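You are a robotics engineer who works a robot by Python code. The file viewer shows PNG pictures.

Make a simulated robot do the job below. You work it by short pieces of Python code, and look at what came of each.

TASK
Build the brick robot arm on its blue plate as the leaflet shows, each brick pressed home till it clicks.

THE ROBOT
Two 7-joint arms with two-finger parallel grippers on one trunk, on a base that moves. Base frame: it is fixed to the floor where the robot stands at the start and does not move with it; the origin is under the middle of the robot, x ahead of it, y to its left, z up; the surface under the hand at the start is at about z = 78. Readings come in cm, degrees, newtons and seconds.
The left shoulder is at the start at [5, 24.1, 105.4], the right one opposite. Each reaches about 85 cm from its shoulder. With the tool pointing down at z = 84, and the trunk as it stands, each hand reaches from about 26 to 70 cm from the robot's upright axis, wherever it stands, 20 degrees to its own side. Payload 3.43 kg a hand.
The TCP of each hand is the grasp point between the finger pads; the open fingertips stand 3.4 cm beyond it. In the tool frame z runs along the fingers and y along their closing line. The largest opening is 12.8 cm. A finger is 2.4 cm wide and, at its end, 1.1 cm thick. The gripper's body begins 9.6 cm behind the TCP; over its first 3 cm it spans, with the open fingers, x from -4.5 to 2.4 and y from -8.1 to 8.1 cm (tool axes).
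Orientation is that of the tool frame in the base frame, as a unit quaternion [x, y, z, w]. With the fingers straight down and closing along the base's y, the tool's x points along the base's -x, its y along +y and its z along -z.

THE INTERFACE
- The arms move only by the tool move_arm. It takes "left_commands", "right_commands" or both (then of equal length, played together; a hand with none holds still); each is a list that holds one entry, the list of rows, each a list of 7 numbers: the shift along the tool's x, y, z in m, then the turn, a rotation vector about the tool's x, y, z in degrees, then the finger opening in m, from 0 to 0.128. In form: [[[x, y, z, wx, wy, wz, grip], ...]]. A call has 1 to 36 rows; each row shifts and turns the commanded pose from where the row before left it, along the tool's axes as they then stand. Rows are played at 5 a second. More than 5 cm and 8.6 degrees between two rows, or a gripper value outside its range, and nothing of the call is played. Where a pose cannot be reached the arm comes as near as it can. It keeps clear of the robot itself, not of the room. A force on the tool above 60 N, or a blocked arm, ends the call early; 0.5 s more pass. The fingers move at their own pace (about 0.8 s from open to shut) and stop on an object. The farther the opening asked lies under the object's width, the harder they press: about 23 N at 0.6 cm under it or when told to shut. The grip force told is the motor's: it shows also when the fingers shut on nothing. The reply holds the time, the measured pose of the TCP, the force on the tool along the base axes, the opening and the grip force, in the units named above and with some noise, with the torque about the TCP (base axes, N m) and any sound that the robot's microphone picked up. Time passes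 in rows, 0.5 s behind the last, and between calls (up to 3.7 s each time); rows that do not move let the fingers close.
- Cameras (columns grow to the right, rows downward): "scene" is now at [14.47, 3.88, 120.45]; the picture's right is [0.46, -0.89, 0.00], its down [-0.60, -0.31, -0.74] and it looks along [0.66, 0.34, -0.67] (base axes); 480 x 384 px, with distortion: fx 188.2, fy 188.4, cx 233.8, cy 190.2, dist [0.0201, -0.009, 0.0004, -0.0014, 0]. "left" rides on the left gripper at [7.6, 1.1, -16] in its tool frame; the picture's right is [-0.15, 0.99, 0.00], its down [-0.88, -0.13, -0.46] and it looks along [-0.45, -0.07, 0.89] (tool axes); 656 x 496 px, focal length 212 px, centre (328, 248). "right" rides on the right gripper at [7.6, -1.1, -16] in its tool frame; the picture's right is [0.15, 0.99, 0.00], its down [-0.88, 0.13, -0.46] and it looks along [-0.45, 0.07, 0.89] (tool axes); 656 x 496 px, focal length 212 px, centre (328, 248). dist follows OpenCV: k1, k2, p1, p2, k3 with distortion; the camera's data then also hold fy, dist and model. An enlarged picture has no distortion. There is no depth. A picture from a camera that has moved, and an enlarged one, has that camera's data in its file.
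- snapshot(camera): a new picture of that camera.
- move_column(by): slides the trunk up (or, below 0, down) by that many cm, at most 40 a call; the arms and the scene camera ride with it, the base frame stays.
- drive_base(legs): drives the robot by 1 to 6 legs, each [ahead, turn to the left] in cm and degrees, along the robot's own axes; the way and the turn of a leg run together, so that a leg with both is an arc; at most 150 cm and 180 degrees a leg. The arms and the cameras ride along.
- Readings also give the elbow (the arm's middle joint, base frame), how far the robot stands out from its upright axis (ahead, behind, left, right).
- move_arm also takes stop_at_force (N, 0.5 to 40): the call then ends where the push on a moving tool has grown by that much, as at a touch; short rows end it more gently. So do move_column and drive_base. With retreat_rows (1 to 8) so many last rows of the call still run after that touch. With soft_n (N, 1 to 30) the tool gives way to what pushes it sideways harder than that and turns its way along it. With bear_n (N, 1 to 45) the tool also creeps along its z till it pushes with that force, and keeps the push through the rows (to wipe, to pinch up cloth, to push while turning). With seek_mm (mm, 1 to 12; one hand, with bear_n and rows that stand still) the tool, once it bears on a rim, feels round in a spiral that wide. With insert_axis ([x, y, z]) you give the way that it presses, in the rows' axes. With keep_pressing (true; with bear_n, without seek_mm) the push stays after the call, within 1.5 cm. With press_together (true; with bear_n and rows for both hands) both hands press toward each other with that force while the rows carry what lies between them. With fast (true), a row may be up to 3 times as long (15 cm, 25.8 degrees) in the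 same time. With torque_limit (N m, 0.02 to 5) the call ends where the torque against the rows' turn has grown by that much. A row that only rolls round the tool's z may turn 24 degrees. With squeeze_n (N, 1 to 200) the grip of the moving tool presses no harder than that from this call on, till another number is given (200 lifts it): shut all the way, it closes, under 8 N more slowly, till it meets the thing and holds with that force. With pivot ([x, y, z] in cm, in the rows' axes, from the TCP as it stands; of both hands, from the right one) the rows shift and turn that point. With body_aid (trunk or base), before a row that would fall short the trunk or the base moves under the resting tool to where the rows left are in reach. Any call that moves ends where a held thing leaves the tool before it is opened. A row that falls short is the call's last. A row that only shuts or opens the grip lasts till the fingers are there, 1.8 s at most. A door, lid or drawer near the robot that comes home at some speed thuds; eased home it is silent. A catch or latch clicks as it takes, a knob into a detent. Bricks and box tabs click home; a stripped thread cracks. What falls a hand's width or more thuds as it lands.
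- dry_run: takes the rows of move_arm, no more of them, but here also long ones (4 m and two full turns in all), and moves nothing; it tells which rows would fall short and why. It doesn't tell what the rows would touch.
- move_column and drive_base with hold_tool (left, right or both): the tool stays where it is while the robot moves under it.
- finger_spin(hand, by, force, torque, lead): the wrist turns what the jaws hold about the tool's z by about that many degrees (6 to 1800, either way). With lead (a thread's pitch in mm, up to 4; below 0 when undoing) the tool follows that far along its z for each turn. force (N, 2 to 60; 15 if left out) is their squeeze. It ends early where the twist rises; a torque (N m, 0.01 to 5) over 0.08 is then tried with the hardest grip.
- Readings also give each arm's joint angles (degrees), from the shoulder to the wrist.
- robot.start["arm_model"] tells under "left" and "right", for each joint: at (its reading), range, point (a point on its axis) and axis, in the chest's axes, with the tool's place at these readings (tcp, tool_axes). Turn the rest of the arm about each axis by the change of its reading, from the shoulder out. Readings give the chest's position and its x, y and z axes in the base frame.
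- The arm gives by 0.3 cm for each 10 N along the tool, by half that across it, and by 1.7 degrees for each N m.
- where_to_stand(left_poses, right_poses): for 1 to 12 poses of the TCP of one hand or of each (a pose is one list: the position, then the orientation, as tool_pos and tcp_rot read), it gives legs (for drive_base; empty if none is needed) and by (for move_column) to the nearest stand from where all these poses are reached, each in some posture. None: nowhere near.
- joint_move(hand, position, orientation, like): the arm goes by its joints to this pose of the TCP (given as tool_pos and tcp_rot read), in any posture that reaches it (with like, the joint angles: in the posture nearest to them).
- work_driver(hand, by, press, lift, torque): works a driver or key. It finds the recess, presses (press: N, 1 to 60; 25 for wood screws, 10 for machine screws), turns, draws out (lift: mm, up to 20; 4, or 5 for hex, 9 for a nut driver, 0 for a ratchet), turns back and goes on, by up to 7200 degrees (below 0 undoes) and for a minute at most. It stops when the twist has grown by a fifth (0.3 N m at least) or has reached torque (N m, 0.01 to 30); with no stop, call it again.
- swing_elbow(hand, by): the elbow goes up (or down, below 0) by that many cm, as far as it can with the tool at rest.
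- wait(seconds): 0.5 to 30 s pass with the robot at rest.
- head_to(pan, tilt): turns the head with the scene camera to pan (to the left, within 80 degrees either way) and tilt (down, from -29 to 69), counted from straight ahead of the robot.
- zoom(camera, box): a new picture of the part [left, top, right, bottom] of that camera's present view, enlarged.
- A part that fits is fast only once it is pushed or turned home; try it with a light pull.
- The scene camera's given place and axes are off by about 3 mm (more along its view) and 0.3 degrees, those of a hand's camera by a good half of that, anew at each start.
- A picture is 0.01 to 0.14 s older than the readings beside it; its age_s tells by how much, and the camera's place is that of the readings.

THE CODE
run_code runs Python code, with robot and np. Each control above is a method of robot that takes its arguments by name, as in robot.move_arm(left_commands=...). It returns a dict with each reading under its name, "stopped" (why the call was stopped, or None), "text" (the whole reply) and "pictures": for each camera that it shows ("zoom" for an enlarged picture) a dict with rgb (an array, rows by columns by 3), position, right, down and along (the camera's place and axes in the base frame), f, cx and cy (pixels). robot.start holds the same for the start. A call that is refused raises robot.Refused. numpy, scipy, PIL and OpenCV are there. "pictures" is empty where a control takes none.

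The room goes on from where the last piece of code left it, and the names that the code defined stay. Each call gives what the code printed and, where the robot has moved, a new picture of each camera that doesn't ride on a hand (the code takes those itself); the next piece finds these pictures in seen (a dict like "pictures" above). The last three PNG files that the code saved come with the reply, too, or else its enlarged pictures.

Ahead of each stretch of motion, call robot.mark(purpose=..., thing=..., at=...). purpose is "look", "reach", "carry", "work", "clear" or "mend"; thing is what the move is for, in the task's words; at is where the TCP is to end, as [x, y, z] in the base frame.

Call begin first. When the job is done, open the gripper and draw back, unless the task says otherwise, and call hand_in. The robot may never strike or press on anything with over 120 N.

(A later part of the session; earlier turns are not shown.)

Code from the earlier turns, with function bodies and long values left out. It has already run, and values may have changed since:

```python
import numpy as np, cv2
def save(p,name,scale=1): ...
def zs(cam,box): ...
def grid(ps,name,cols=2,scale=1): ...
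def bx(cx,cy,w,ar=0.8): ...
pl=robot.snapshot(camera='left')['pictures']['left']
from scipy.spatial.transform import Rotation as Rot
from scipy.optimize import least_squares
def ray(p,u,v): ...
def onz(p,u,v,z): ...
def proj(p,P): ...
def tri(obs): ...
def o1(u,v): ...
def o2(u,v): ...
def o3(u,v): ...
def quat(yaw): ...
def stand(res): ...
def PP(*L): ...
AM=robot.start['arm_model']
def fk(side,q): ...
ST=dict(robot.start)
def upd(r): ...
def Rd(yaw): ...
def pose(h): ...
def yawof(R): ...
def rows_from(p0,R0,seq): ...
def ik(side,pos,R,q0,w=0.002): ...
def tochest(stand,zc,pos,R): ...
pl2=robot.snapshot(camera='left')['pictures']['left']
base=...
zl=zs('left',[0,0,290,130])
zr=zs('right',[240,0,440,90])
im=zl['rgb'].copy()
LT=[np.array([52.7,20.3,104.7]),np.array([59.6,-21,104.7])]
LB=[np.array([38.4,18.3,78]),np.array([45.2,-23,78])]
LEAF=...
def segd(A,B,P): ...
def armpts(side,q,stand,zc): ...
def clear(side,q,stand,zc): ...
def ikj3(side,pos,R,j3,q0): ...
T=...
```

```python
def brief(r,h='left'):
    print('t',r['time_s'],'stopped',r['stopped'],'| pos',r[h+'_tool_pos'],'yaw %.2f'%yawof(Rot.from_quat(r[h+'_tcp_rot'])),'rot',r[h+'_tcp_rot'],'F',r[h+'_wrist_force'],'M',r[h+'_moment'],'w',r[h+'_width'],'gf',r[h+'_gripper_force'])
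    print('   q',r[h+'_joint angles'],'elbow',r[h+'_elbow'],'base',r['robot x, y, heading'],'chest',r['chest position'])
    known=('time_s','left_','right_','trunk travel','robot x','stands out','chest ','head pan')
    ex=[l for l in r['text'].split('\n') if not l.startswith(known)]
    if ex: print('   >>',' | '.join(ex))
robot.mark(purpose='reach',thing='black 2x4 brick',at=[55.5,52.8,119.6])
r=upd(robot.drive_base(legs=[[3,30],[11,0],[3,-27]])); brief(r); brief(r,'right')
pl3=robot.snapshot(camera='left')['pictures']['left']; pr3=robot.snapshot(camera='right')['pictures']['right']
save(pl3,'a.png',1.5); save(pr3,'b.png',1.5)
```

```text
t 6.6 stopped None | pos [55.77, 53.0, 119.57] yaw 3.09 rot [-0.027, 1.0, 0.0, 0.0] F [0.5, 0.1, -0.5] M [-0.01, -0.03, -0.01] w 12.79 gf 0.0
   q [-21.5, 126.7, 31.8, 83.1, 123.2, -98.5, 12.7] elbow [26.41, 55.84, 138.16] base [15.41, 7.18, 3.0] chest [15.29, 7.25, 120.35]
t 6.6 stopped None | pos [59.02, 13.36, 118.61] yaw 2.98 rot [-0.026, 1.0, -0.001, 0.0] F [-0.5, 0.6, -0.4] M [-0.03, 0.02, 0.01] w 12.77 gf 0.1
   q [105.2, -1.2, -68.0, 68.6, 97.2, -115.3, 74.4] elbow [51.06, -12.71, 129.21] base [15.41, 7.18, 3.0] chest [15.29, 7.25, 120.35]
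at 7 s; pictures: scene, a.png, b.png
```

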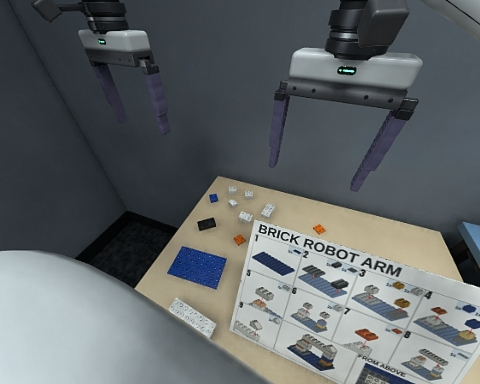

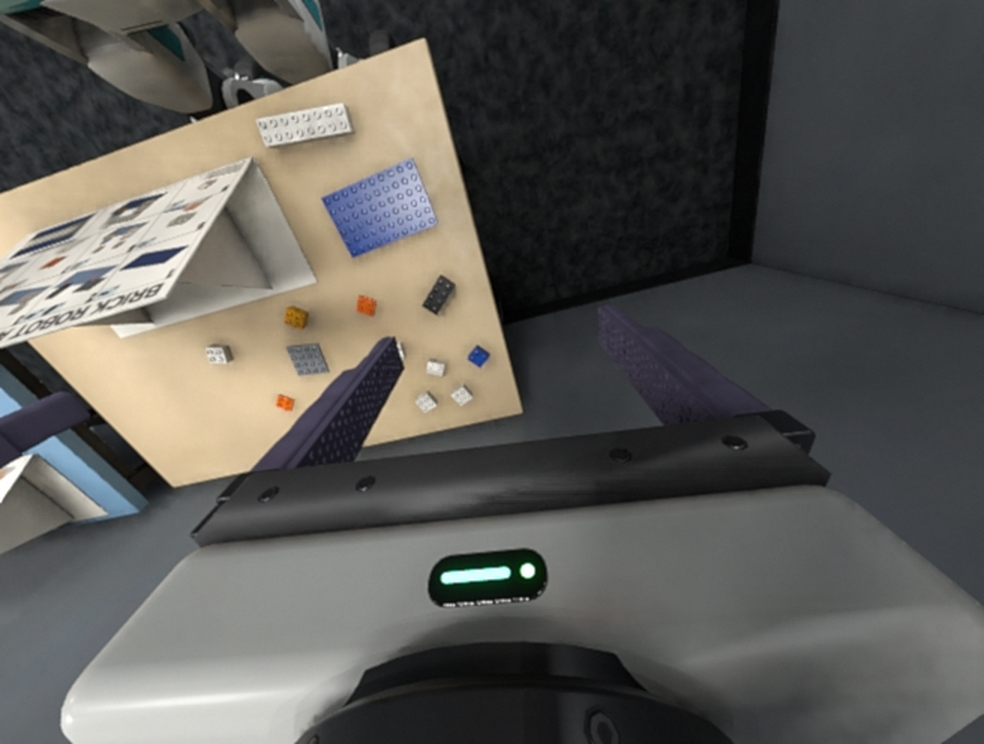

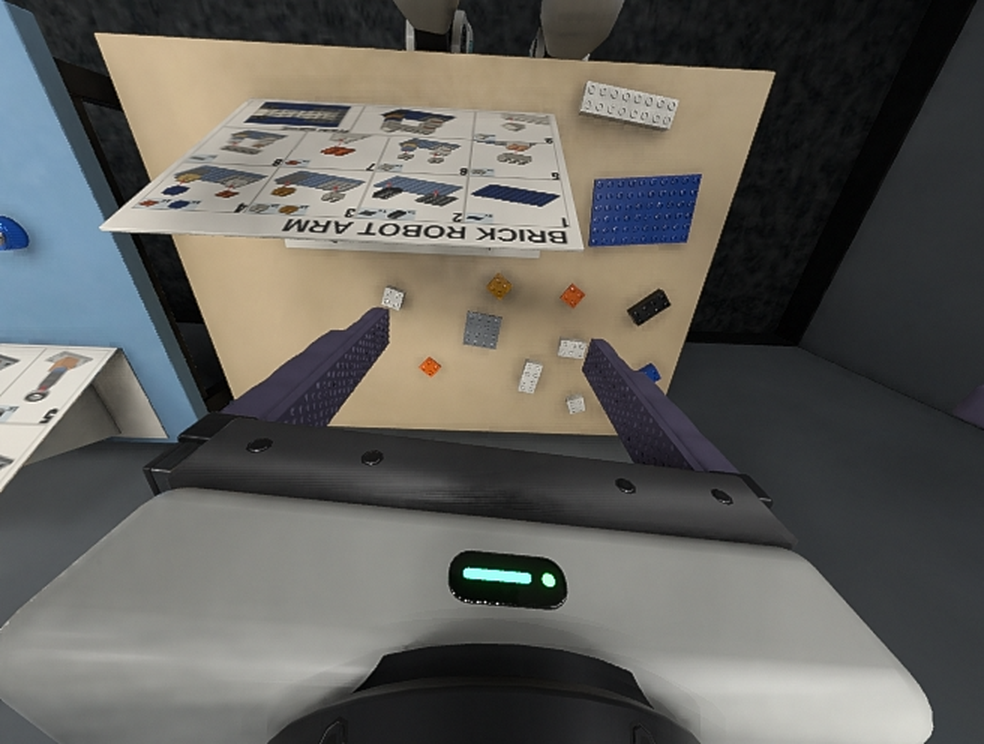

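```python
def zoomat(cam,P,size,base=None):
    p=base or robot.snapshot(camera=cam)['pictures'][cam]
    u,v=proj(p,P)[0]; d=(np.array(P)-p['position'])@p['along']
    H,W=p['rgb'].shape[:2]
    w=max(size*p['f']/d,20); h=w*H/W
    u=np.clip(u,w/2,W-w/2); v=np.clip(v,h/2,H-h/2)
    return zs(cam,[float(u-w/2),float(v-h/2),float(u+w/2),float(v+h/2)])
uv=dict(yellow=(499,286),o1=(572,295),black=(648,307),gray=(483,329),wD=(393,297),o2=(429,366),wC=(572,348),w24=(530,376),wB=(575,404))
P0={n:onz(pr3,u/1.5,v/1.5,78.4 if n in('o1','o2','gray') else 79.6) for n,(u,v) in uv.items()}
P0.update(blue=np.array([74,47.5,79.6]),wA=np.array([82.5,43.4,79.6]),slope=np.array([74.5,38.8,79.6]),w28=np.array([35.8,27.8,79.6]),plate=np.array([47.3,35.4,78.3]))
for n in P0: print(n,P0[n])
ZR={n:zoomat('right',P0[n],22 if n in('plate','w28') else 14,pr3) for n in P0 if n not in('blue','wA','slope')}
ZL={n:zoomat('left',P0[n],22 if n in('plate','w28') else 14,pl3) for n in P0 if n not in('wC','w24')}
grid([ZR[n] for n in 'yellow o1 black gray wD o2'.split()],'a.png',3,0.8)
grid([ZL[n] for n in 'yellow blue wA wB slope wD'.split()],'b.png',3,0.8)
grid([ZR['plate'],ZL['plate'],ZR['wC'],ZL['w28']],'c.png',2,1)
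```

```text
yellow [62.548 15.226 79.6  ]
o1 [61.79  28.236 78.4  ]
black [60.959 41.604 79.6  ]
gray [71.063 14.018 78.4  ]
wD [67.994 -2.362 79.6  ]
o2 [80.639  5.039 78.4  ]
wC [71.033 30.934 79.6  ]
w24 [78.3   24.728 79.6  ]
wB [82.755 35.351 79.6  ]
blue [74.  47.5 79.6]
wA [82.5 43.4 79.6]
slope [74.5 38.8 79.6]
w28 [35.8 27.8 79.6]
plate [47.3 35.4 78.3]
at 7 s; pictures: a.png, b.png, c.png
```

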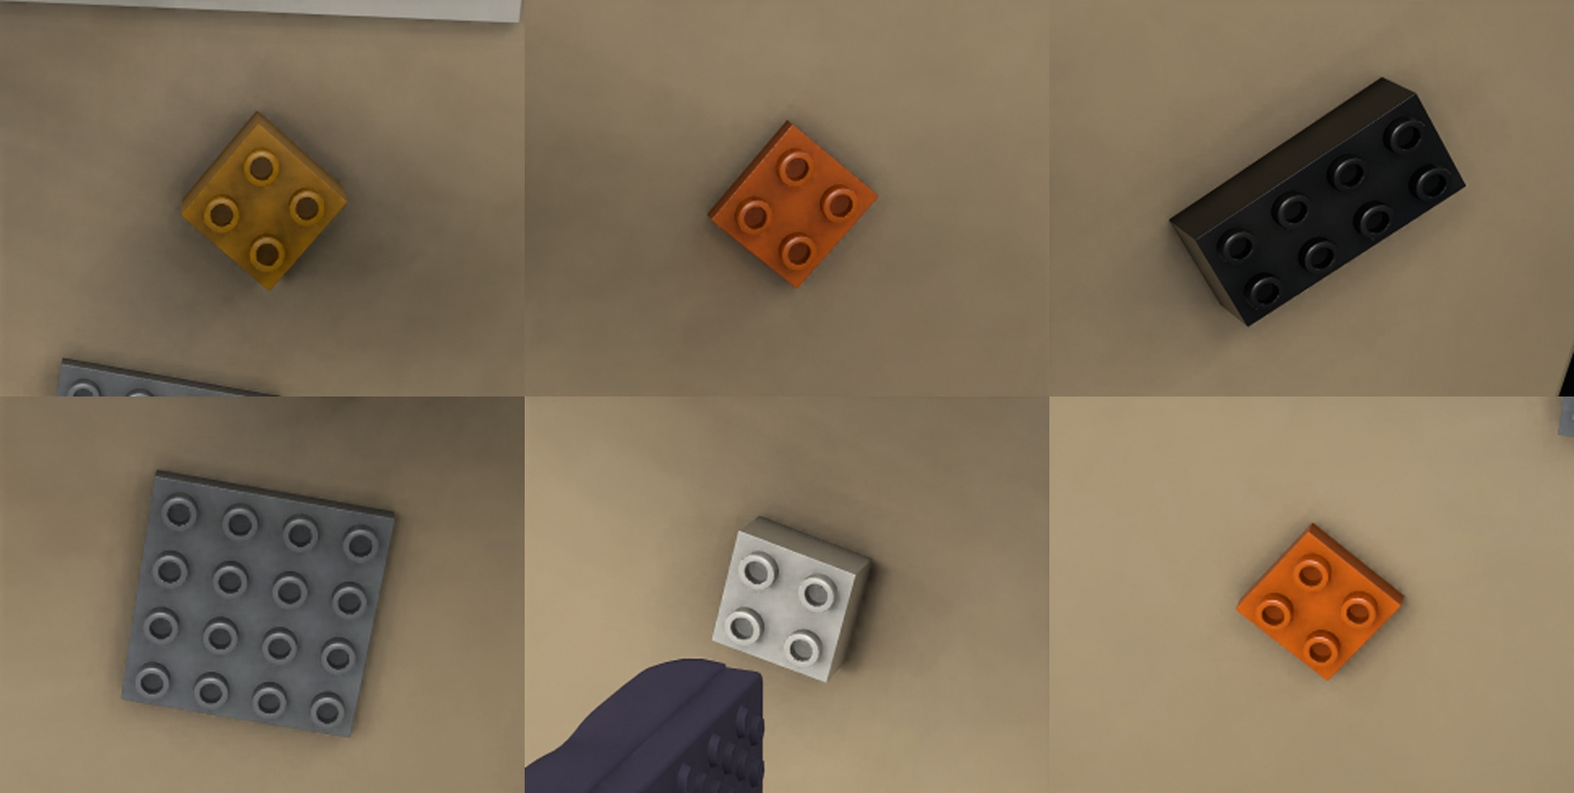

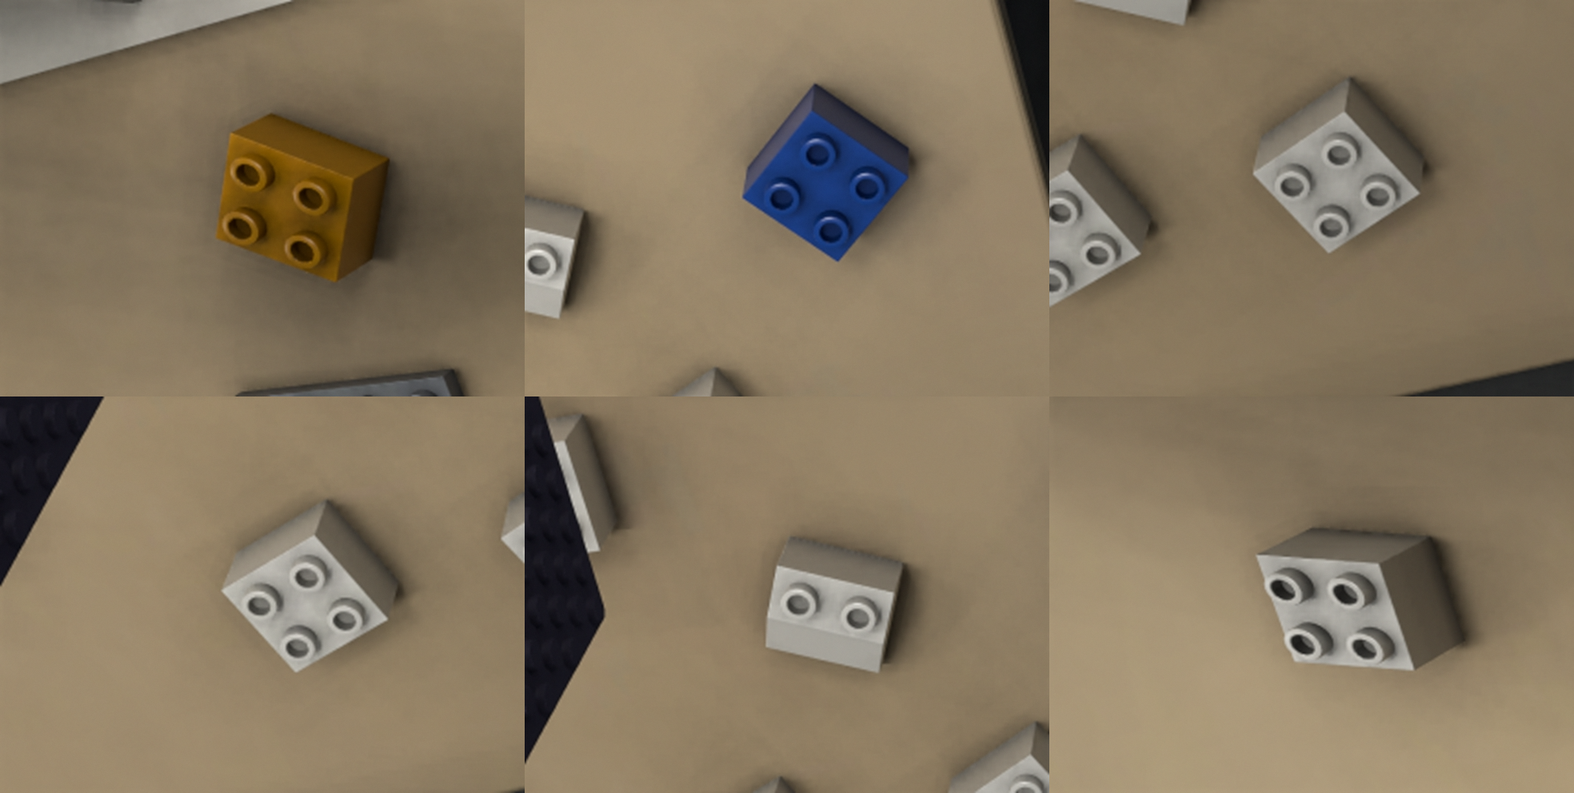

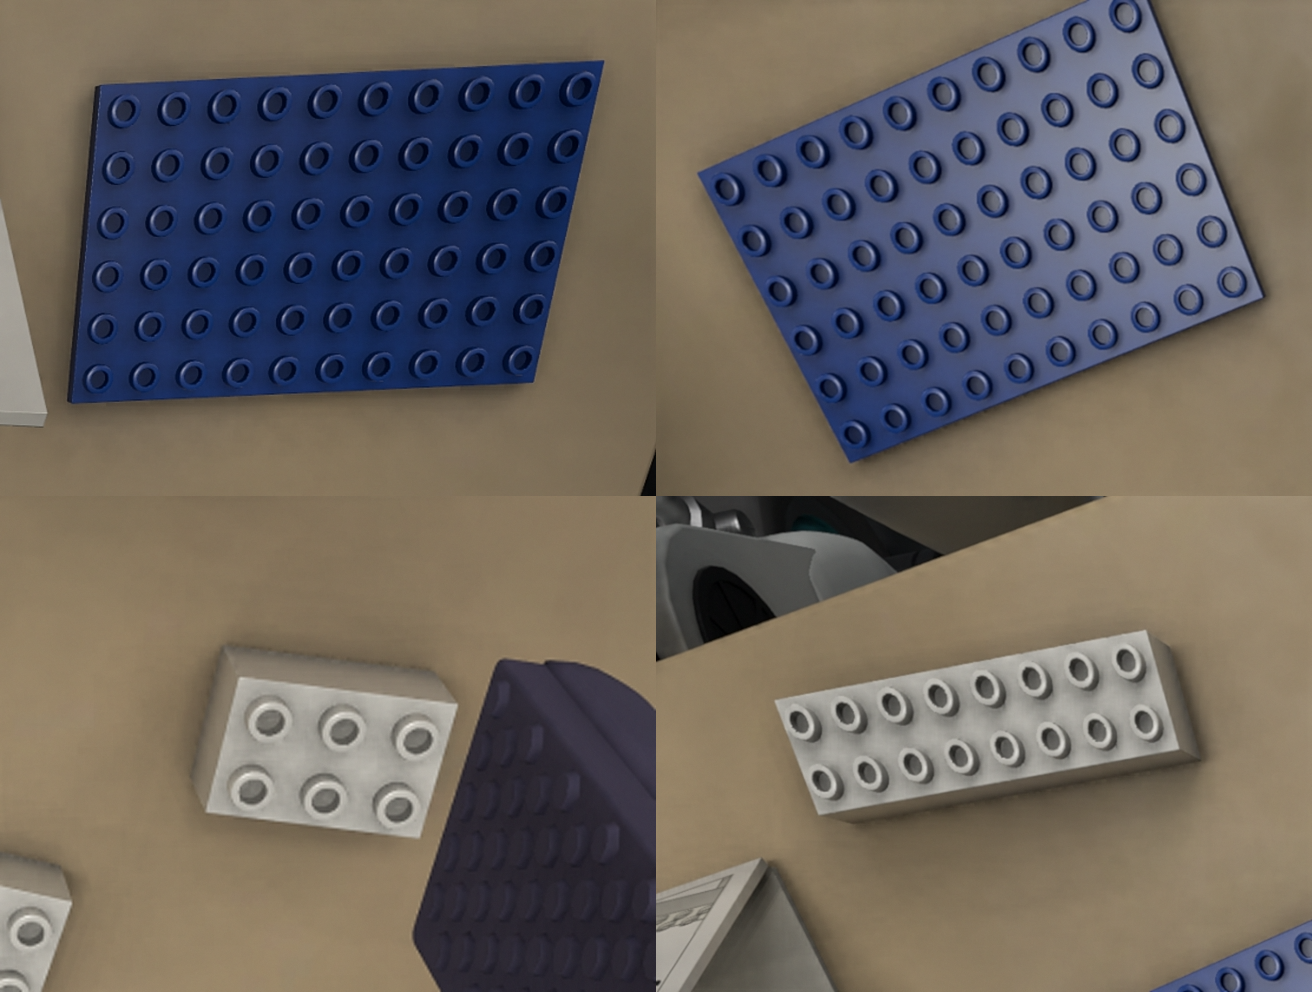

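```python
from scipy.ndimage import map_coordinates, gaussian_filter
G=dict(pitch=1.6,gap=0.02,hb=1.92,hp=0.64,sh=0.36,ro=0.48,ri=0.30)
SH=dict(yellow=(2,2,'b'),o1=(2,2,'p'),o2=(2,2,'p'),black=(4,2,'b'),gray=(4,4,'p'),wD=(2,2,'b'),wA=(2,2,'b'),wB=(2,2,'b'),blue=(2,2,'b'),wC=(3,2,'b'),w24=(4,2,'b'),w28=(8,2,'b'),plate=(10,6,'p'),slope=(2,2,'s'))
def dims(n,g=None):
    g=g or G; nx,ny,k=SH[n]; return nx*g['pitch']/2-g['gap'],ny*g['pitch']/2-g['gap'],(g['hp'] if k=='p' else g['hb'])
def studs(n,g=None):
    g=g or G; nx,ny,k=SH[n]
    return np.array([[(i-(nx-1)/2)*g['pitch'],(j-(ny-1)/2)*g['pitch']] for i in range(1 if k=='s' else nx) for j in range(ny)])
def model(n,g=None,nc=20,ns=14):
    """points, tangents, two face normals, kind"""
    g=g or G; a,b,h=dims(n,g); k=SH[n][2]
    prof=[(-a,0),(a,0),(a,h),(-a,h)] if k!='s' else [(-a,0),(a,0),(a,g.get('lip',0.36)),(0,h),(-a,h)]
    m=len(prof); nr=[]
    for i in range(m):
        d=np.subtract(prof[(i+1)%m],prof[i]); nr.append(np.array([d[1],0,-d[0]])/np.linalg.norm(d))
    P=[];Tn=[];N1=[];N2=[];K=[]
    def seg(A,B,n1,n2,cnt):
        A=np.array(A,float);B=np.array(B,float); kind=1 if max(A[2],B[2])<1e-6 else 0
        for t in (np.arange(cnt)+0.5)/cnt*0.92+0.04:
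            P.append(A+t*(B-A));Tn.append((B-A)/np.linalg.norm(B-A));N1.append(n1);N2.append(n2);K.append(kind)
    nx,ny,_=SH[n]
    for i in range(m):
        x,z=prof[i]; x2,z2=prof[(i+1)%m]
        seg((x,-b,z),(x,b,z),nr[i-1],nr[i],ns*ny//2)
        cnt=(ns*nx//2 if k!='s' else ns//2+2) if abs(x-x2)>1e-6 else (3 if abs(z-z2)<1 else 8)
        for s in(-1,1): seg((x,s*b,z),(x2,s*b,z2),nr[i],np.array([0,s,0.]),cnt)
    up=np.array([0,0,1.])
    for c in studs(n,g):
        for t in (np.arange(nc)+0.5)/nc*2*np.pi:
            for rr,kind in((g['ro'],2),(g['ri'],3)):
                P.append([c[0]+rr*np.cos(t),c[1]+rr*np.sin(t),h+g['sh']]);Tn.append([-np.sin(t),np.cos(t),0]);N1.append(up);N2.append(up);K.append(kind)
    return np.array(P),np.array(Tn),np.array(N1),np.array(N2),np.array(K)
def hitbox(C,X,lo,hi):
    D=C-X; D=np.where(np.abs(D)<1e-9,1e-9,D)
    t1=(lo-X)/D;t2=(hi-X)/D; tn=np.minimum(t1,t2).max(1);tf=np.maximum(t1,t2).min(1)
    return (tn<tf)&(tf>1e-4)&(tn<1)
def hitstuds(n,C,X,margin=0.03):
    a,b,h=dims(n); S=studs(n); D=C-X; hit=np.zeros(len(X),bool)
    for zz in np.linspace(h,h+G['sh'],5):
        t=(zz-X[:,2])/D[:,2]; Q=X[:,:2]+t[:,None]*D[:,:2]
        hit|=(t>1e-5)&(np.linalg.norm(Q[:,None]-S[None],axis=2).min(1)<G['ro']+margin)
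    return hit
def visible(n,p,t,R,M,occ=(),boxes=()):
    P,Tn,N1,N2,K=M; C=R.inv().apply(p['position']-t); V=C-P; Vn=V/np.linalg.norm(V,axis=1)[:,None]
    vis=((Vn*N1).sum(1)>0.03)|((Vn*N2).sum(1)>0.03)
    vis&=~hitstuds(n,C,P)
    W=R.apply(P)+t
    for m,tm,Rm in occ:
        a,b,h=dims(m); X=Rm.inv().apply(W-tm); Cm=Rm.inv().apply(p['position']-tm)
        vis&=~hitbox(Cm,X,np.array([-a-.005,-b-.005,0.02]),np.array([a+.005,b+.005,h-0.02])); vis&=~hitstuds(m,Cm,X)
    for tm,Rm,lo,hi in boxes:
        vis&=~hitbox(Rm.inv().apply(p['position']-tm),Rm.inv().apply(W-tm),np.array(lo),np.array(hi))
    uv=proj(p,W); H,Wd=p['rgb'].shape[:2]
    vis&=(uv[:,0]>4)&(uv[:,0]<Wd-5)&(uv[:,1]>4)&(uv[:,1]<H-5)
    return vis
def prep(p):
    if 'im' not in p: p['im']=gaussian_filter(np.sqrt(p['rgb'].astype(np.float32)+6)*16,(1,1,0))
    return p['im']
def search(p,W,TW,rng):
    im=prep(p); uv=proj(p,W); d=proj(p,W+TW*0.01)-uv; d/=np.linalg.norm(d,axis=1)[:,None]+1e-12
    nrm=np.stack([-d[:,1],d[:,0]],1); s=np.arange(-np.ceil(rng)-1,np.ceil(rng)+1.01,0.5)
    prof=0
    for o in(-1.5,0,1.5):
        Q=uv[:,None]+s[None,:,None]*nrm[:,None]+o*d[:,None]
        prof=prof+np.stack([map_coordinates(im[...,c],[Q[...,1]-0.5,Q[...,0]-0.5],order=1,mode='nearest') for c in range(3)],-1)/3
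    g=np.linalg.norm(prof[:,2:]-prof[:,:-2],axis=2); s=s[1:-1]
    pk=np.zeros_like(g); pk[:,1:-1]=np.where((g[:,1:-1]>=g[:,2:])&(g[:,1:-1]>=g[:,:-2]),g[:,1:-1],0)
    i=np.argmax(np.sqrt(pk)*np.exp(-0.5*(s/(rng*0.7))**2),1); i=np.clip(i,1,len(s)-2); k=np.arange(len(W))
    a,b,c=g[k,i-1],g[k,i],g[k,i+1]; off=np.clip(0.5*(a-c)/np.minimum(a-2*b+c,-1e-6),-1,1)*0.5
    wt=np.clip((pk[k,i]-2)/8,0,1)
    return uv+(s[i]+off)[:,None]*nrm,nrm,wt
def Rz(a): return Rot.from_euler('z',a,degrees=True)
def scale(p,t): return p['f']/((np.array(t)-p['position'])@p['along'])
def coarse(n,p,t,yaw,dxy=0.6,dyaw=6,occ=(),boxes=(),step=0.1,ystep=2):
    im=prep(p); M=model(n,nc=10,ns=8); best=(-1,)
    sg=max(1,scale(p,t)*step*0.4)
    gx=gaussian_filter(im,(sg,sg,0),order=(0,1,0));gy=gaussian_filter(im,(sg,sg,0),order=(1,0,0))
    Jxx,Jxy,Jyy=(gx*gx).sum(2),(gx*gy).sum(2),(gy*gy).sum(2); H,Wd=Jxx.shape
    o=np.arange(-dxy,dxy+1e-6,step); O=np.array([[x,y,0] for x in o for y in o])
    for a in yaw+np.arange(-dyaw,dyaw+1e-6,ystep):
        R=Rz(a); v=visible(n,p,t,R,M,occ,boxes); W=R.apply(M[0][v])+t
        d=proj(p,W+R.apply(M[1][v])*0.01)-proj(p,W); d/=np.linalg.norm(d,axis=1)[:,None]; nx,ny=-d[:,1],d[:,0]
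        uv=proj(p,(W[None]+O[:,None]).reshape(-1,3)).reshape(len(O),-1,2); u=np.clip(uv[...,0].astype(int),0,Wd-1);w=np.clip(uv[...,1].astype(int),0,H-1)
        sc=(np.maximum(Jxx[w,u]*nx*nx+2*Jxy[w,u]*nx*ny+Jyy[w,u]*ny*ny,0)**0.3).mean(1); i=sc.argmax()
        if sc[i]>best[0]: best=(sc[i],t+O[i],a)
    return best[1],best[2]
def fit(n,views,t,R,free='xyw',occ=(),boxes=(),rngs=(0.12,0.08,0.05,0.04),prior=None,kinds=(0,1,2,3)):
    M=model(n); t=np.array(t,float); idx=['xyzuvw'.index(c) for c in free]
    for rg in rngs:
        obs=[]
        for p in views:
            v=visible(n,p,t,R,M,occ,boxes)&np.isin(M[4],kinds)
            if v.sum()<3: continue
            q,nr,wt=search(p,R.apply(M[0][v])+t,R.apply(M[1][v]),max(2,rg*scale(p,t)))
            obs.append((p,M[0][v],q,nr,wt/scale(p,t)*100))
        def ap(x):
            d=np.zeros(6); d[idx]=x; return t+d[:3],Rot.from_rotvec(d[3:],degrees=True)*R
        def f(x):
            t2,R2=ap(x); return np.concatenate([((proj(p,R2.apply(P)+t2)-q)*nr).sum(1)*w for p,P,q,nr,w in obs])
        s=least_squares(f,np.zeros(len(idx)),loss='cauchy',f_scale=max(rg*30,1.5)); t,R=ap(s.x)
    w=np.concatenate([o[4] for o in obs]); res=s.fun[w>0]
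    return t,R,dict(med=round(float(np.median(np.abs(res)))/10,3),n=len(res),obs=obs)
def yawR(R): m=R.as_matrix(); return np.degrees(np.arctan2(m[1,0],m[0,0]))
def draw(p,items,occ=(),boxes=(),im=None,col=(255,0,255)):
    im=p['rgb'].copy() if im is None else im
    for n,t,R in items:
        M=model(n); v=visible(n,p,t,R,M,[o for o in occ if o[0]!=n],boxes)
        for u,w in proj(p,R.apply(M[0][v])+t): cv2.circle(im,(int(u*16-8),int(w*16-8)),14,col,-1,cv2.LINE_AA,4)
    return im
import time; t0=time.time()
ZT=77.75; OB={}
Y0=dict(black=-45,wC=95,w24=5,w28=92,plate=-76)
ims=[]
for n in SH:
    views=[Z[n] for Z in (ZR,ZL) if n in Z]; t=np.r_[P0[n][:2],ZT]
    t,a=coarse(n,views[0],t,Y0.get(n,0),dxy=0.7 if n in ZR else 1.0,dyaw={'black':14,'wC':14,'w24':14,'w28':4,'plate':2}.get(n,44),ystep=1 if n in('plate','w28') else 2)
    out=[]
    for p in views:
        t1,a1=coarse(n,p,t,a,dxy=0.6,dyaw=0)
        t1,R1,inf=fit(n,[p],t1,Rz(a1)); out.append(f'{t1[:2]} {yawR(R1):.1f} med {inf["med"]}'); OB[n]=(t1,R1); ims.append(draw(p,[(n,t1,R1)]))
    print(n,out)
print(time.time()-t0)
grid(ims[:12],'a.png',4,0.65); grid(ims[12:],'b.png',4,0.65)
```

```text
yellow ['[62.798 15.33 ] -29.3 med 0.065', '[62.879 15.736] -28.8 med 0.152']
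o1 ['[62.01  28.533] -25.4 med 0.07', '[62.006 28.99 ] -25.0 med 0.125']
o2 ['[81.016  5.244] -32.2 med 0.081', '[81.172  5.867] -31.9 med 0.115']
black ['[61.24  42.219] -40.4 med 0.103', '[61.123 42.718] -39.9 med 0.084']
gray ['[71.571 13.917] 1.0 med 0.104', '[71.664 14.41 ] 1.5 med 0.136']
wD ['[68.364 -2.428] -10.4 med 0.089', '[68.545 -1.939] -10.2 med 0.158']
wA ['[82.105 44.134] 31.8 med 0.109']
wB ['[83.169 35.765] 27.7 med 0.109', '[83.163 36.443] 27.8 med 0.126']
blue ['[73.756 48.557] -42.5 med 0.081']
wC ['[71.35  31.092] 93.9 med 0.132']
w24 ['[78.848 24.887] -2.3 med 0.111']
w28 ['[35.428 27.636] 92.4 med 0.152', '[35.302 27.806] 92.9 med 0.18']
plate ['[47.087 35.203] -76.2 med 0.13', '[46.956 35.644] -75.7 med 0.183']
slope ['[75.635 39.646] -20.2 med 0.115']
13.605629444122314
at 7 s; pictures: a.png, b.png
```

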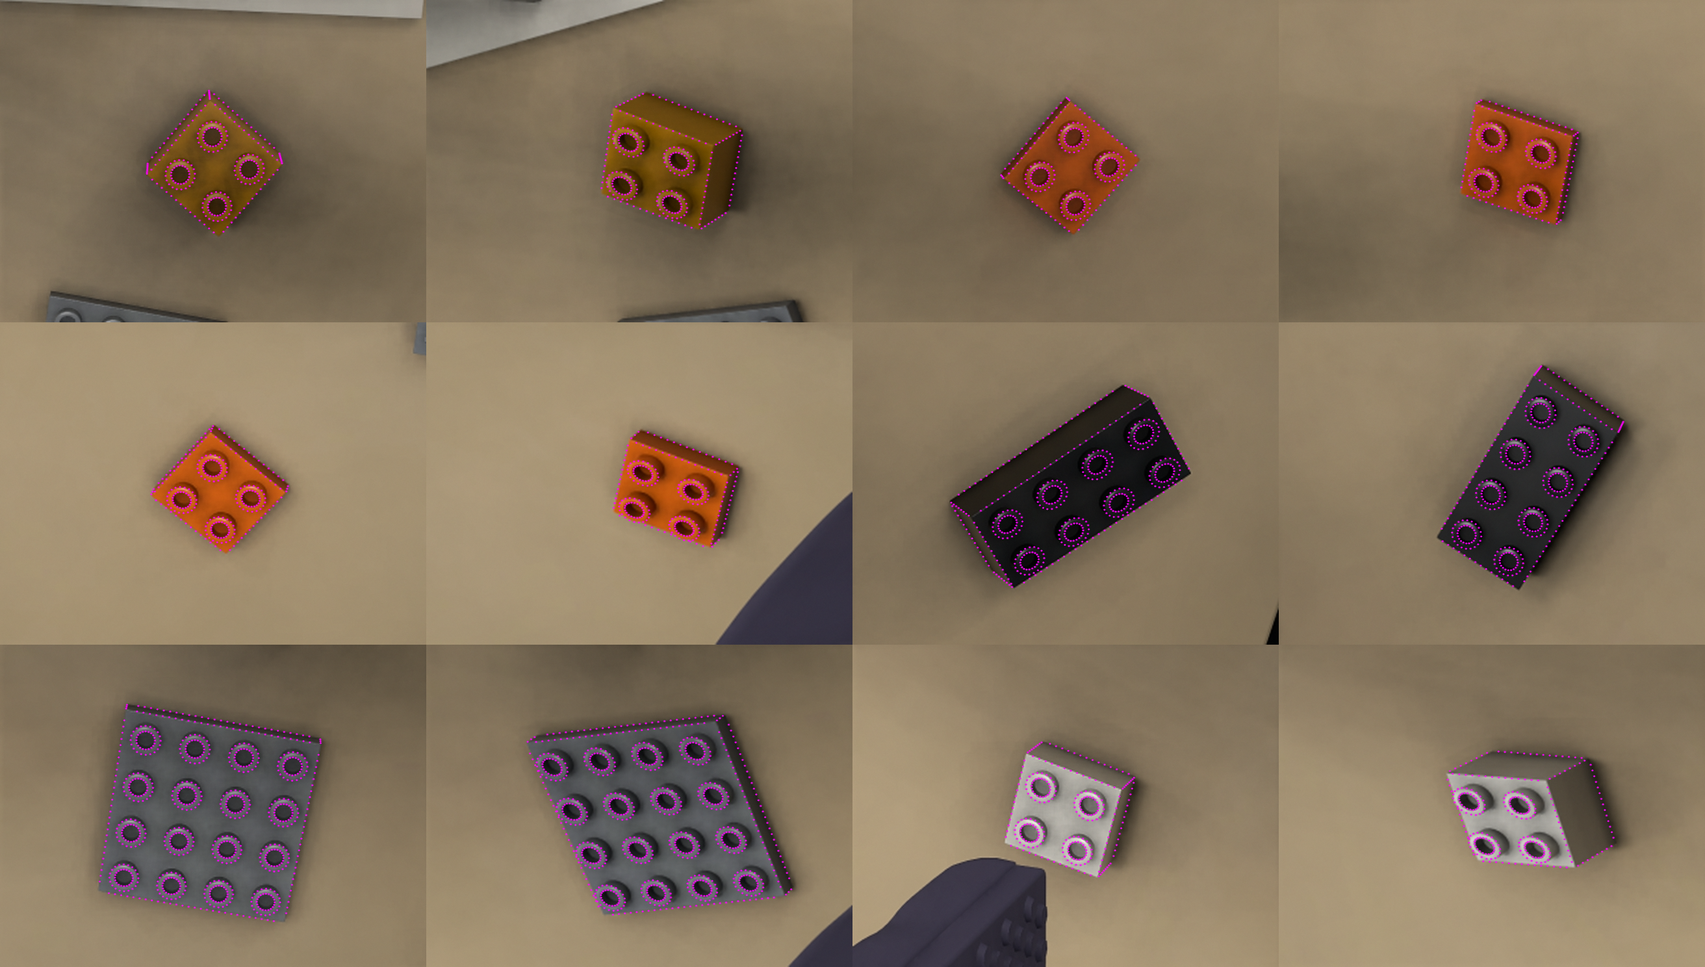

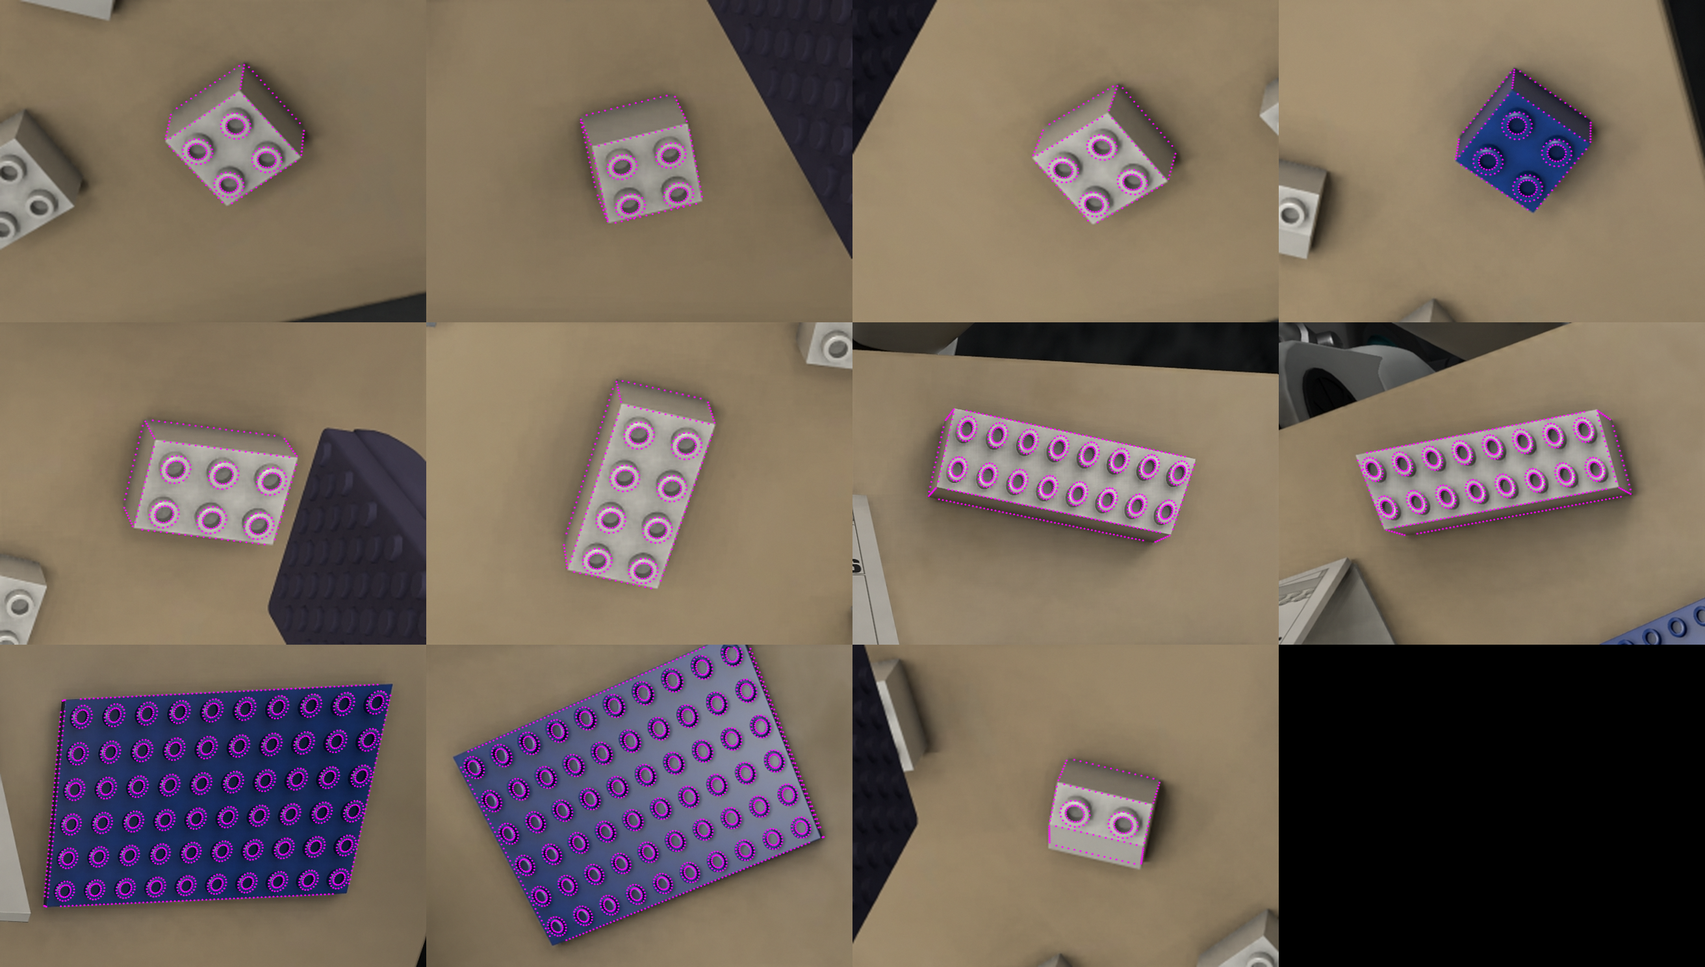

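```python
ps3=seen['scene']
zh=zs('scene',[250,0,450,200]); zh2=zs('scene',[20,0,200,144])
def mark3(p,pts,im=None,col=(255,0,0),lab=None):
    im=p['rgb'].copy() if im is None else im
    for i,(u,v) in enumerate(proj(p,np.array(pts,float))):
        cv2.circle(im,(int(u),int(v)),2,col,-1)
        if lab: cv2.putText(im,str(lab[i]),(int(u)+3,int(v)),0,0.33,col)
    return im
L=[(7.6,0,-16),(2.4,-10,-12.6),(2.4,10,-12.6),(2.4,-10,-16),(2.4,10,-16),(0,6.4,3.4),(0,-6.4,3.4),(0,0,-23.6),(0,5,-23.6),(0,-5,-23.6)]
p,R=pose('right'); a=mark3(zh,R.apply(L)+p,lab=L); p,R=pose('left'); b=mark3(zh2,R.apply(L)+p,lab=L)
grid([a,b],'a.png',2,1.7)
zb=zs('left',[40,90,240,250]); save(zb,'b.png',1.5)
grid([zs('scene',bx(276,155,36)),zs('scene',bx(360,178,40)),zs('left',bx(262,238,60)),zs('left',bx(412,222,60))],'c.png',2,1.1)
```

```text
at 7 s; pictures: a.png, b.png, c.png
```

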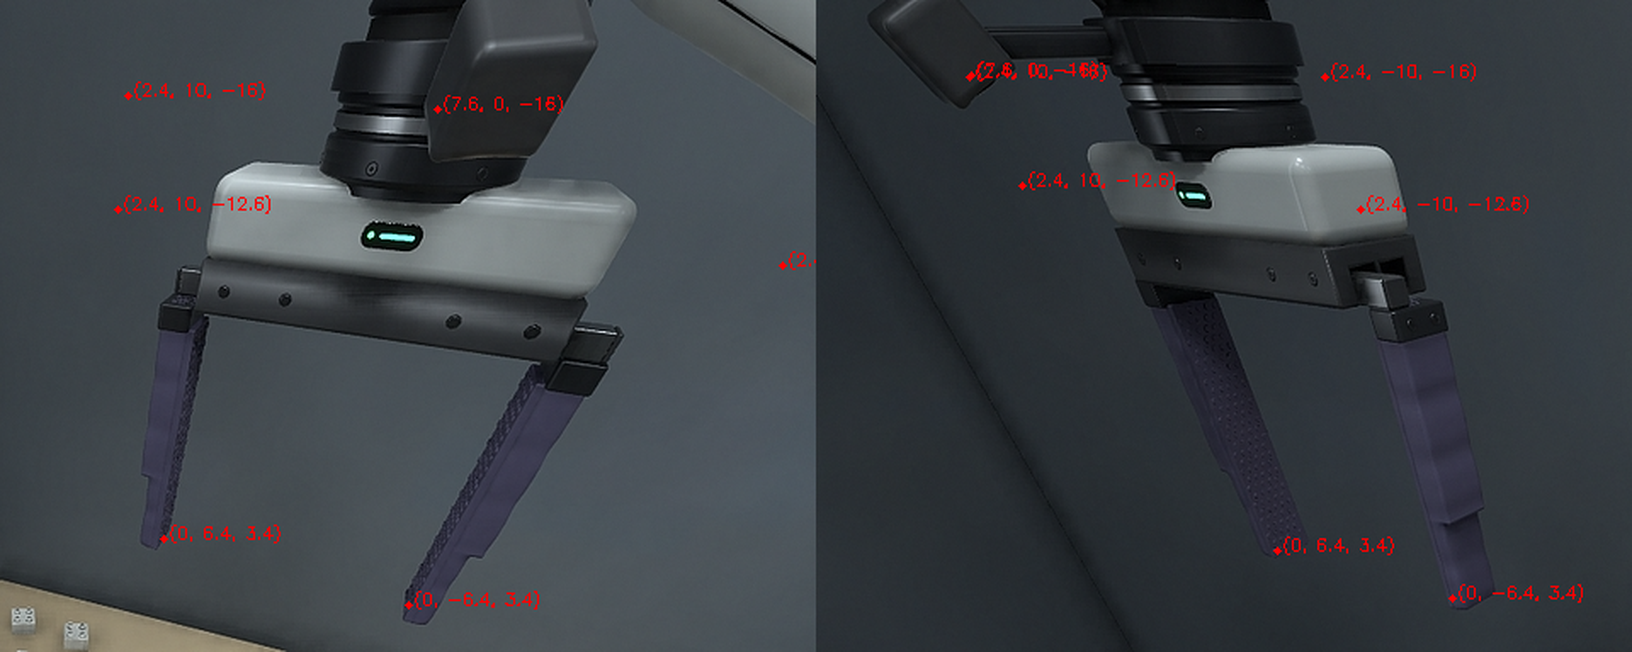

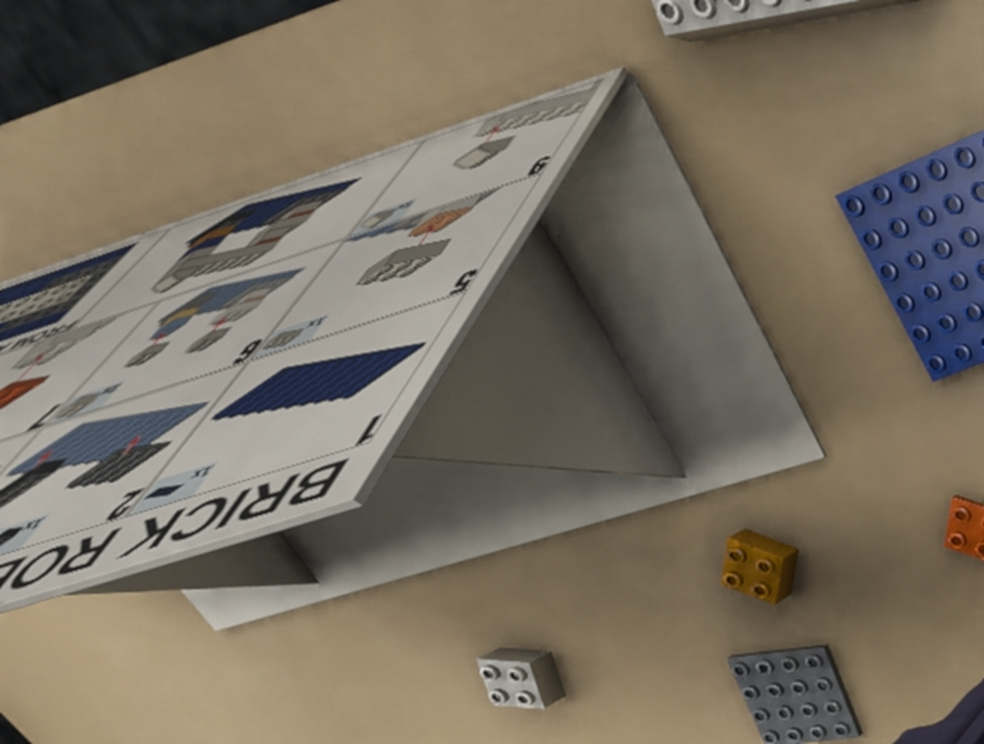

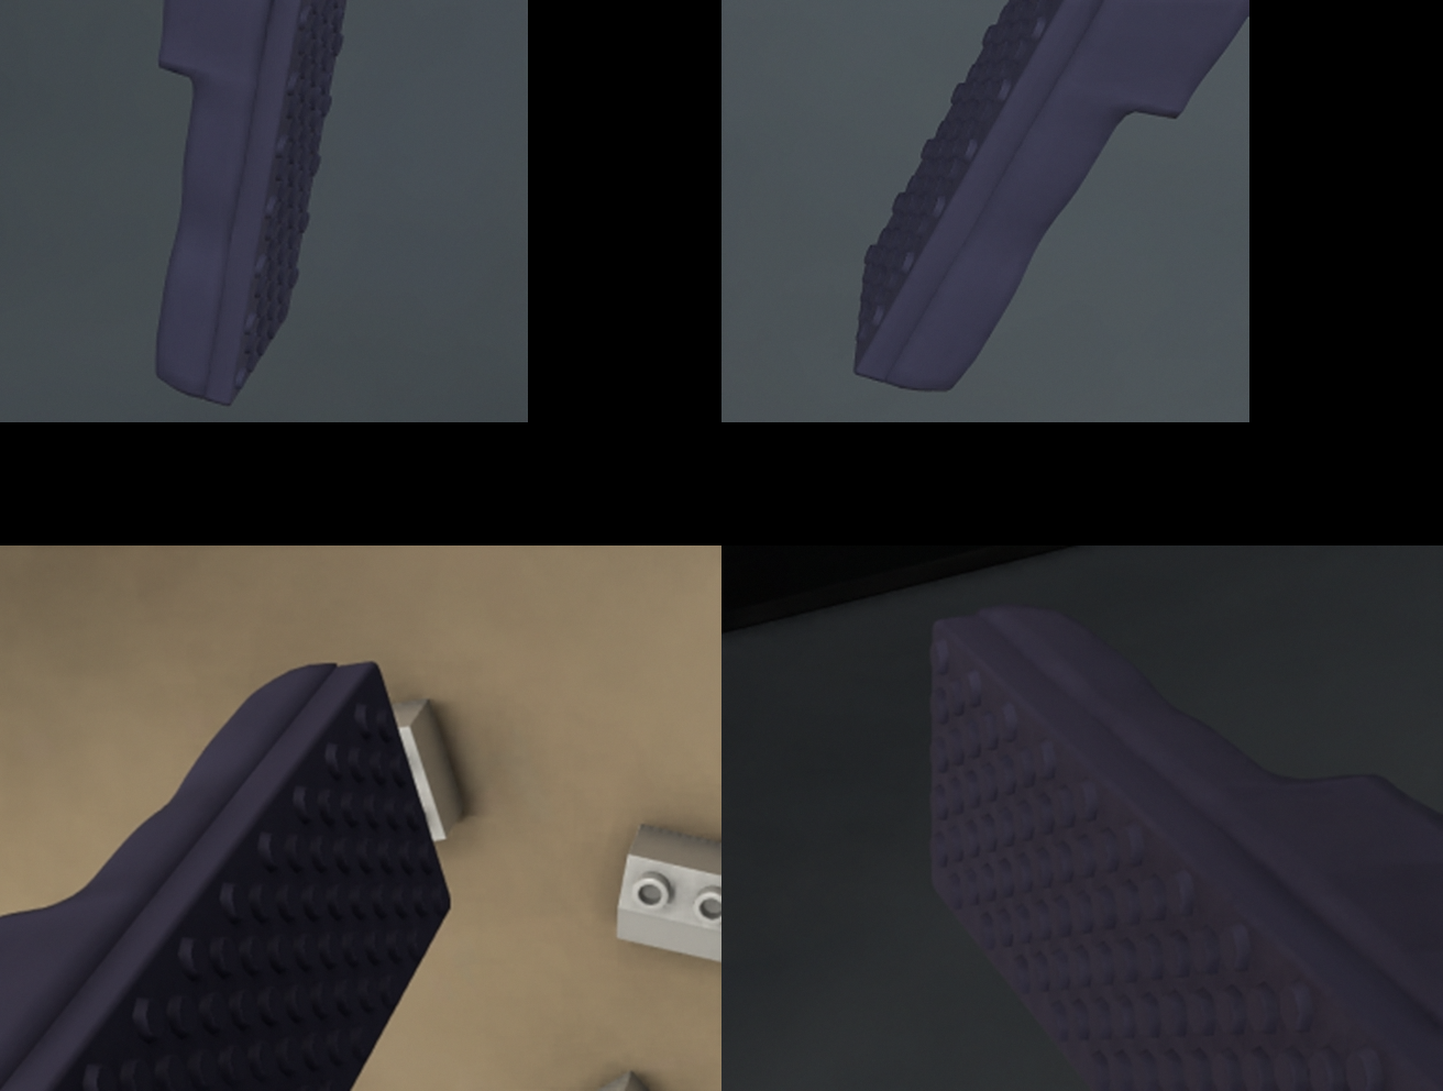

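```python
def camR(p): return Rot.from_matrix(np.stack([p['right'],p['down'],p['along']],1))
for p,tp,tq in [(pl,[42.88,43.59,104.76],[-0.001,1,-0.001,0]),(pl2,[42.82,43.61,119.57],[-0.001,1,-0.001,0]),(pl3,ST['left_tool_pos'],ST['left_tcp_rot'])]:
    R=Rot.from_quat(tq); print(p['position'],R.inv().apply(p['position']-tp),(R.inv()*camR(p)).as_matrix().T.round(4).ravel())
za,zb_=zs('left',bx(262,238,60)),zs('left',bx(412,222,60))
p,R=pose('left')
for z,uvs,y in((za,[(377/1.1,661/1.1-496),(451/1.1,907/1.1-496)],-6.4),(zb_,[(933/1.1-656,618/1.1-496),(931/1.1-656,887/1.1-496)],6.4)):
    for u,v in uvs:
        o,d=ray(z,u,v); o=R.inv().apply(o-p); d=R.inv().apply(d); print('tip corner at z=3.4',o+d*(3.4-o[2])/d[2])
# brick size refinement
zsn={n:zoomat('scene',OB[n][0]+[0,0,1],s,{**ps3}) for n,s in dict(w28=16,plate=20,black=10,o1=8,wC=9,slope=8,blue=8).items()}
names=['pitch','gap','hb','hp','sh','ro','ri']
data=[(n,Z[n]) for Z in (ZR,ZL,zsn) for n in Z if n not in('slope',)]
fits=[]
for n,p in data:
    t,a=coarse(n,p,OB[n][0],yawR(OB[n][1]),dxy=0.7,dyaw=0); t,R,inf=fit(n,[p],t,Rz(a)); fits.append([n,p,t,R])
for it in range(3):
    obs=[]
    for F in fits:
        n,p,t,R=F; t,R,inf=fit(n,[p],t,R,free='xyzw',rngs=(0.05,)); F[2:]=t,R
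        M=model(n); v=visible(n,p,t,R,M); q,nr,wt=search(p,R.apply(M[0][v])+t,R.apply(M[1][v]),max(2,0.06*scale(p,t)))
        W=R.apply(M[0][v])+t; r0=((proj(p,W)-q)*nr).sum(1)/scale(p,t)
        J=lambda dW:((proj(p,W+dW*1e-3)-proj(p,W))*nr).sum(1)/1e-3/scale(p,t)
        A=np.stack([J(np.array(e,float)) for e in np.eye(3)]+[J(np.cross([0,0,1],W-t))],1)
        B=np.stack([J(R.apply((model(n,{**G,k:G[k]+1e-3})[0][v]-M[0][v])/1e-3)) for k in names[1:]],1)
        w=wt/np.sqrt(1+(r0/0.015)**2); A*=w[:,None];B*=w[:,None];r0*=w
        Pp=lambda X:X-A@np.linalg.lstsq(A,X,rcond=None)[0]
        obs.append((Pp(B),Pp(r0)))
    B=np.vstack([o[0] for o in obs]); r0=np.concatenate([o[1] for o in obs])
    d=-np.linalg.solve(B.T@B+np.diag([50,0,0,0,0,0]),B.T@r0)
    for k,x in zip(names[1:],d): G[k]+=x
    print({k:round(v,3) for k,v in G.items()})
for n,p,t,R in fits: print(n,p['position'].round(0),t,round(yawR(R),2))
grid([draw(p,[(n,t,R)]) for n,p,t,R in fits[-6:]],'a.png',3,1.1)
```

```text
[ 35.39  44.63 120.74] [  7.488   1.023 -15.982] [-0.146  0.989 -0.002 -0.88  -0.13  -0.456 -0.451 -0.065  0.89 ]
[ 35.23  44.58 135.6 ] [  7.588   0.953 -16.032] [-0.148  0.989 -0.003 -0.88  -0.133 -0.456 -0.451 -0.065  0.89 ]
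[ 48.2   53.52 135.85] [  7.531   0.928 -16.28 ] [-0.145  0.989 -0.    -0.88  -0.129 -0.457 -0.452 -0.066  0.889]
tip corner at z=3.4 [ 1.062 -6.449  3.4  ]
tip corner at z=3.4 [-1.348 -6.455  3.4  ]
tip corner at z=3.4 [1.134 6.747 3.4  ]
tip corner at z=3.4 [-1.285  6.744  3.4  ]
{'pitch': 1.6, 'gap': np.float64(0.021), 'hb': np.float64(1.893), 'hp': np.float64(0.613), 'sh': np.float64(0.401), 'ro': np.float64(0.472), 'ri': np.float64(0.298)}
{'pitch': 1.6, 'gap': np.float64(0.021), 'hb': np.float64(1.877), 'hp': np.float64(0.598), 'sh': np.float64(0.418), 'ro': np.float64(0.467), 'ri': np.float64(0.296)}
{'pitch': 1.6, 'gap': np.float64(0.021), 'hb': np.float64(1.871), 'hp': np.float64(0.594), 'sh': np.float64(0.421), 'ro': np.float64(0.464), 'ri': np.float64(0.296)}
yellow [ 51.  12. 135.] [62.775 15.323 77.875] -29.25
o1 [ 51.  12. 135.] [62.016 28.542 77.722] -25.47
black [ 51.  12. 135.] [61.241 42.226 77.734] -40.4
gray [ 51.  12. 135.] [71.541 13.914 77.827] 0.96
wD [ 51.  12. 135.] [68.354 -2.422 77.785] -10.4
o2 [ 51.  12. 135.] [81.024  5.245 77.726] -32.22
wC [ 51.  12. 135.] [71.361 31.102 77.715] 93.83
w24 [ 51.  12. 135.] [78.789 24.865 77.852] -2.32
wB [ 51.  12. 135.] [83.268 35.842 77.561] 27.56
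w28 [ 51.  12. 135.] [35.452 27.601 77.853] 92.39
plate [ 51.  12. 135.] [47.112 35.077 77.65 ] -76.28
yellow [ 48.  54. 136.] [62.891 15.689 77.674] -28.83
o1 [ 48.  54. 136.] [61.961 29.062 77.933] -24.96
black [ 48.  54. 136.] [61.058 42.775 78.053] -39.98
gray [ 48.  54. 136.] [71.625 14.476 77.833] 1.45
wD [ 48.  54. 136.] [68.55  -1.929 77.748] -9.86
o2 [ 48.  54. 136.] [81.249  5.733 77.577] -31.87
wB [ 48.  54. 136.] [83.07  36.49  77.898] 27.92
blue [ 48.  54. 136.] [73.682 48.573 77.928] -42.46
wA [ 48.  54. 136.] [81.98  44.169 77.956] 31.8
w28 [ 48.  54. 136.] [35.382 27.982 78.117] 92.9
plate [ 48.  54. 136.] [46.96  35.655 77.741] -75.72
w28 [ 30.  12. 135.] [36.085 28.085 77.35 ] 92.32
plate [ 30.  12. 135.] [47.832 35.554 77.268] -76.31
black [ 30.  12. 135.] [62.075 42.708 77.386] -40.47
o1 [ 30.  12. 135.] [62.85  29.012 77.349] -25.6
wC [ 30.  12. 135.] [72.164 31.556 77.384] 93.69
blue [ 30.  12. 135.] [74.759 48.418 77.351] -42.99
at 7 s; pictures: a.png
```

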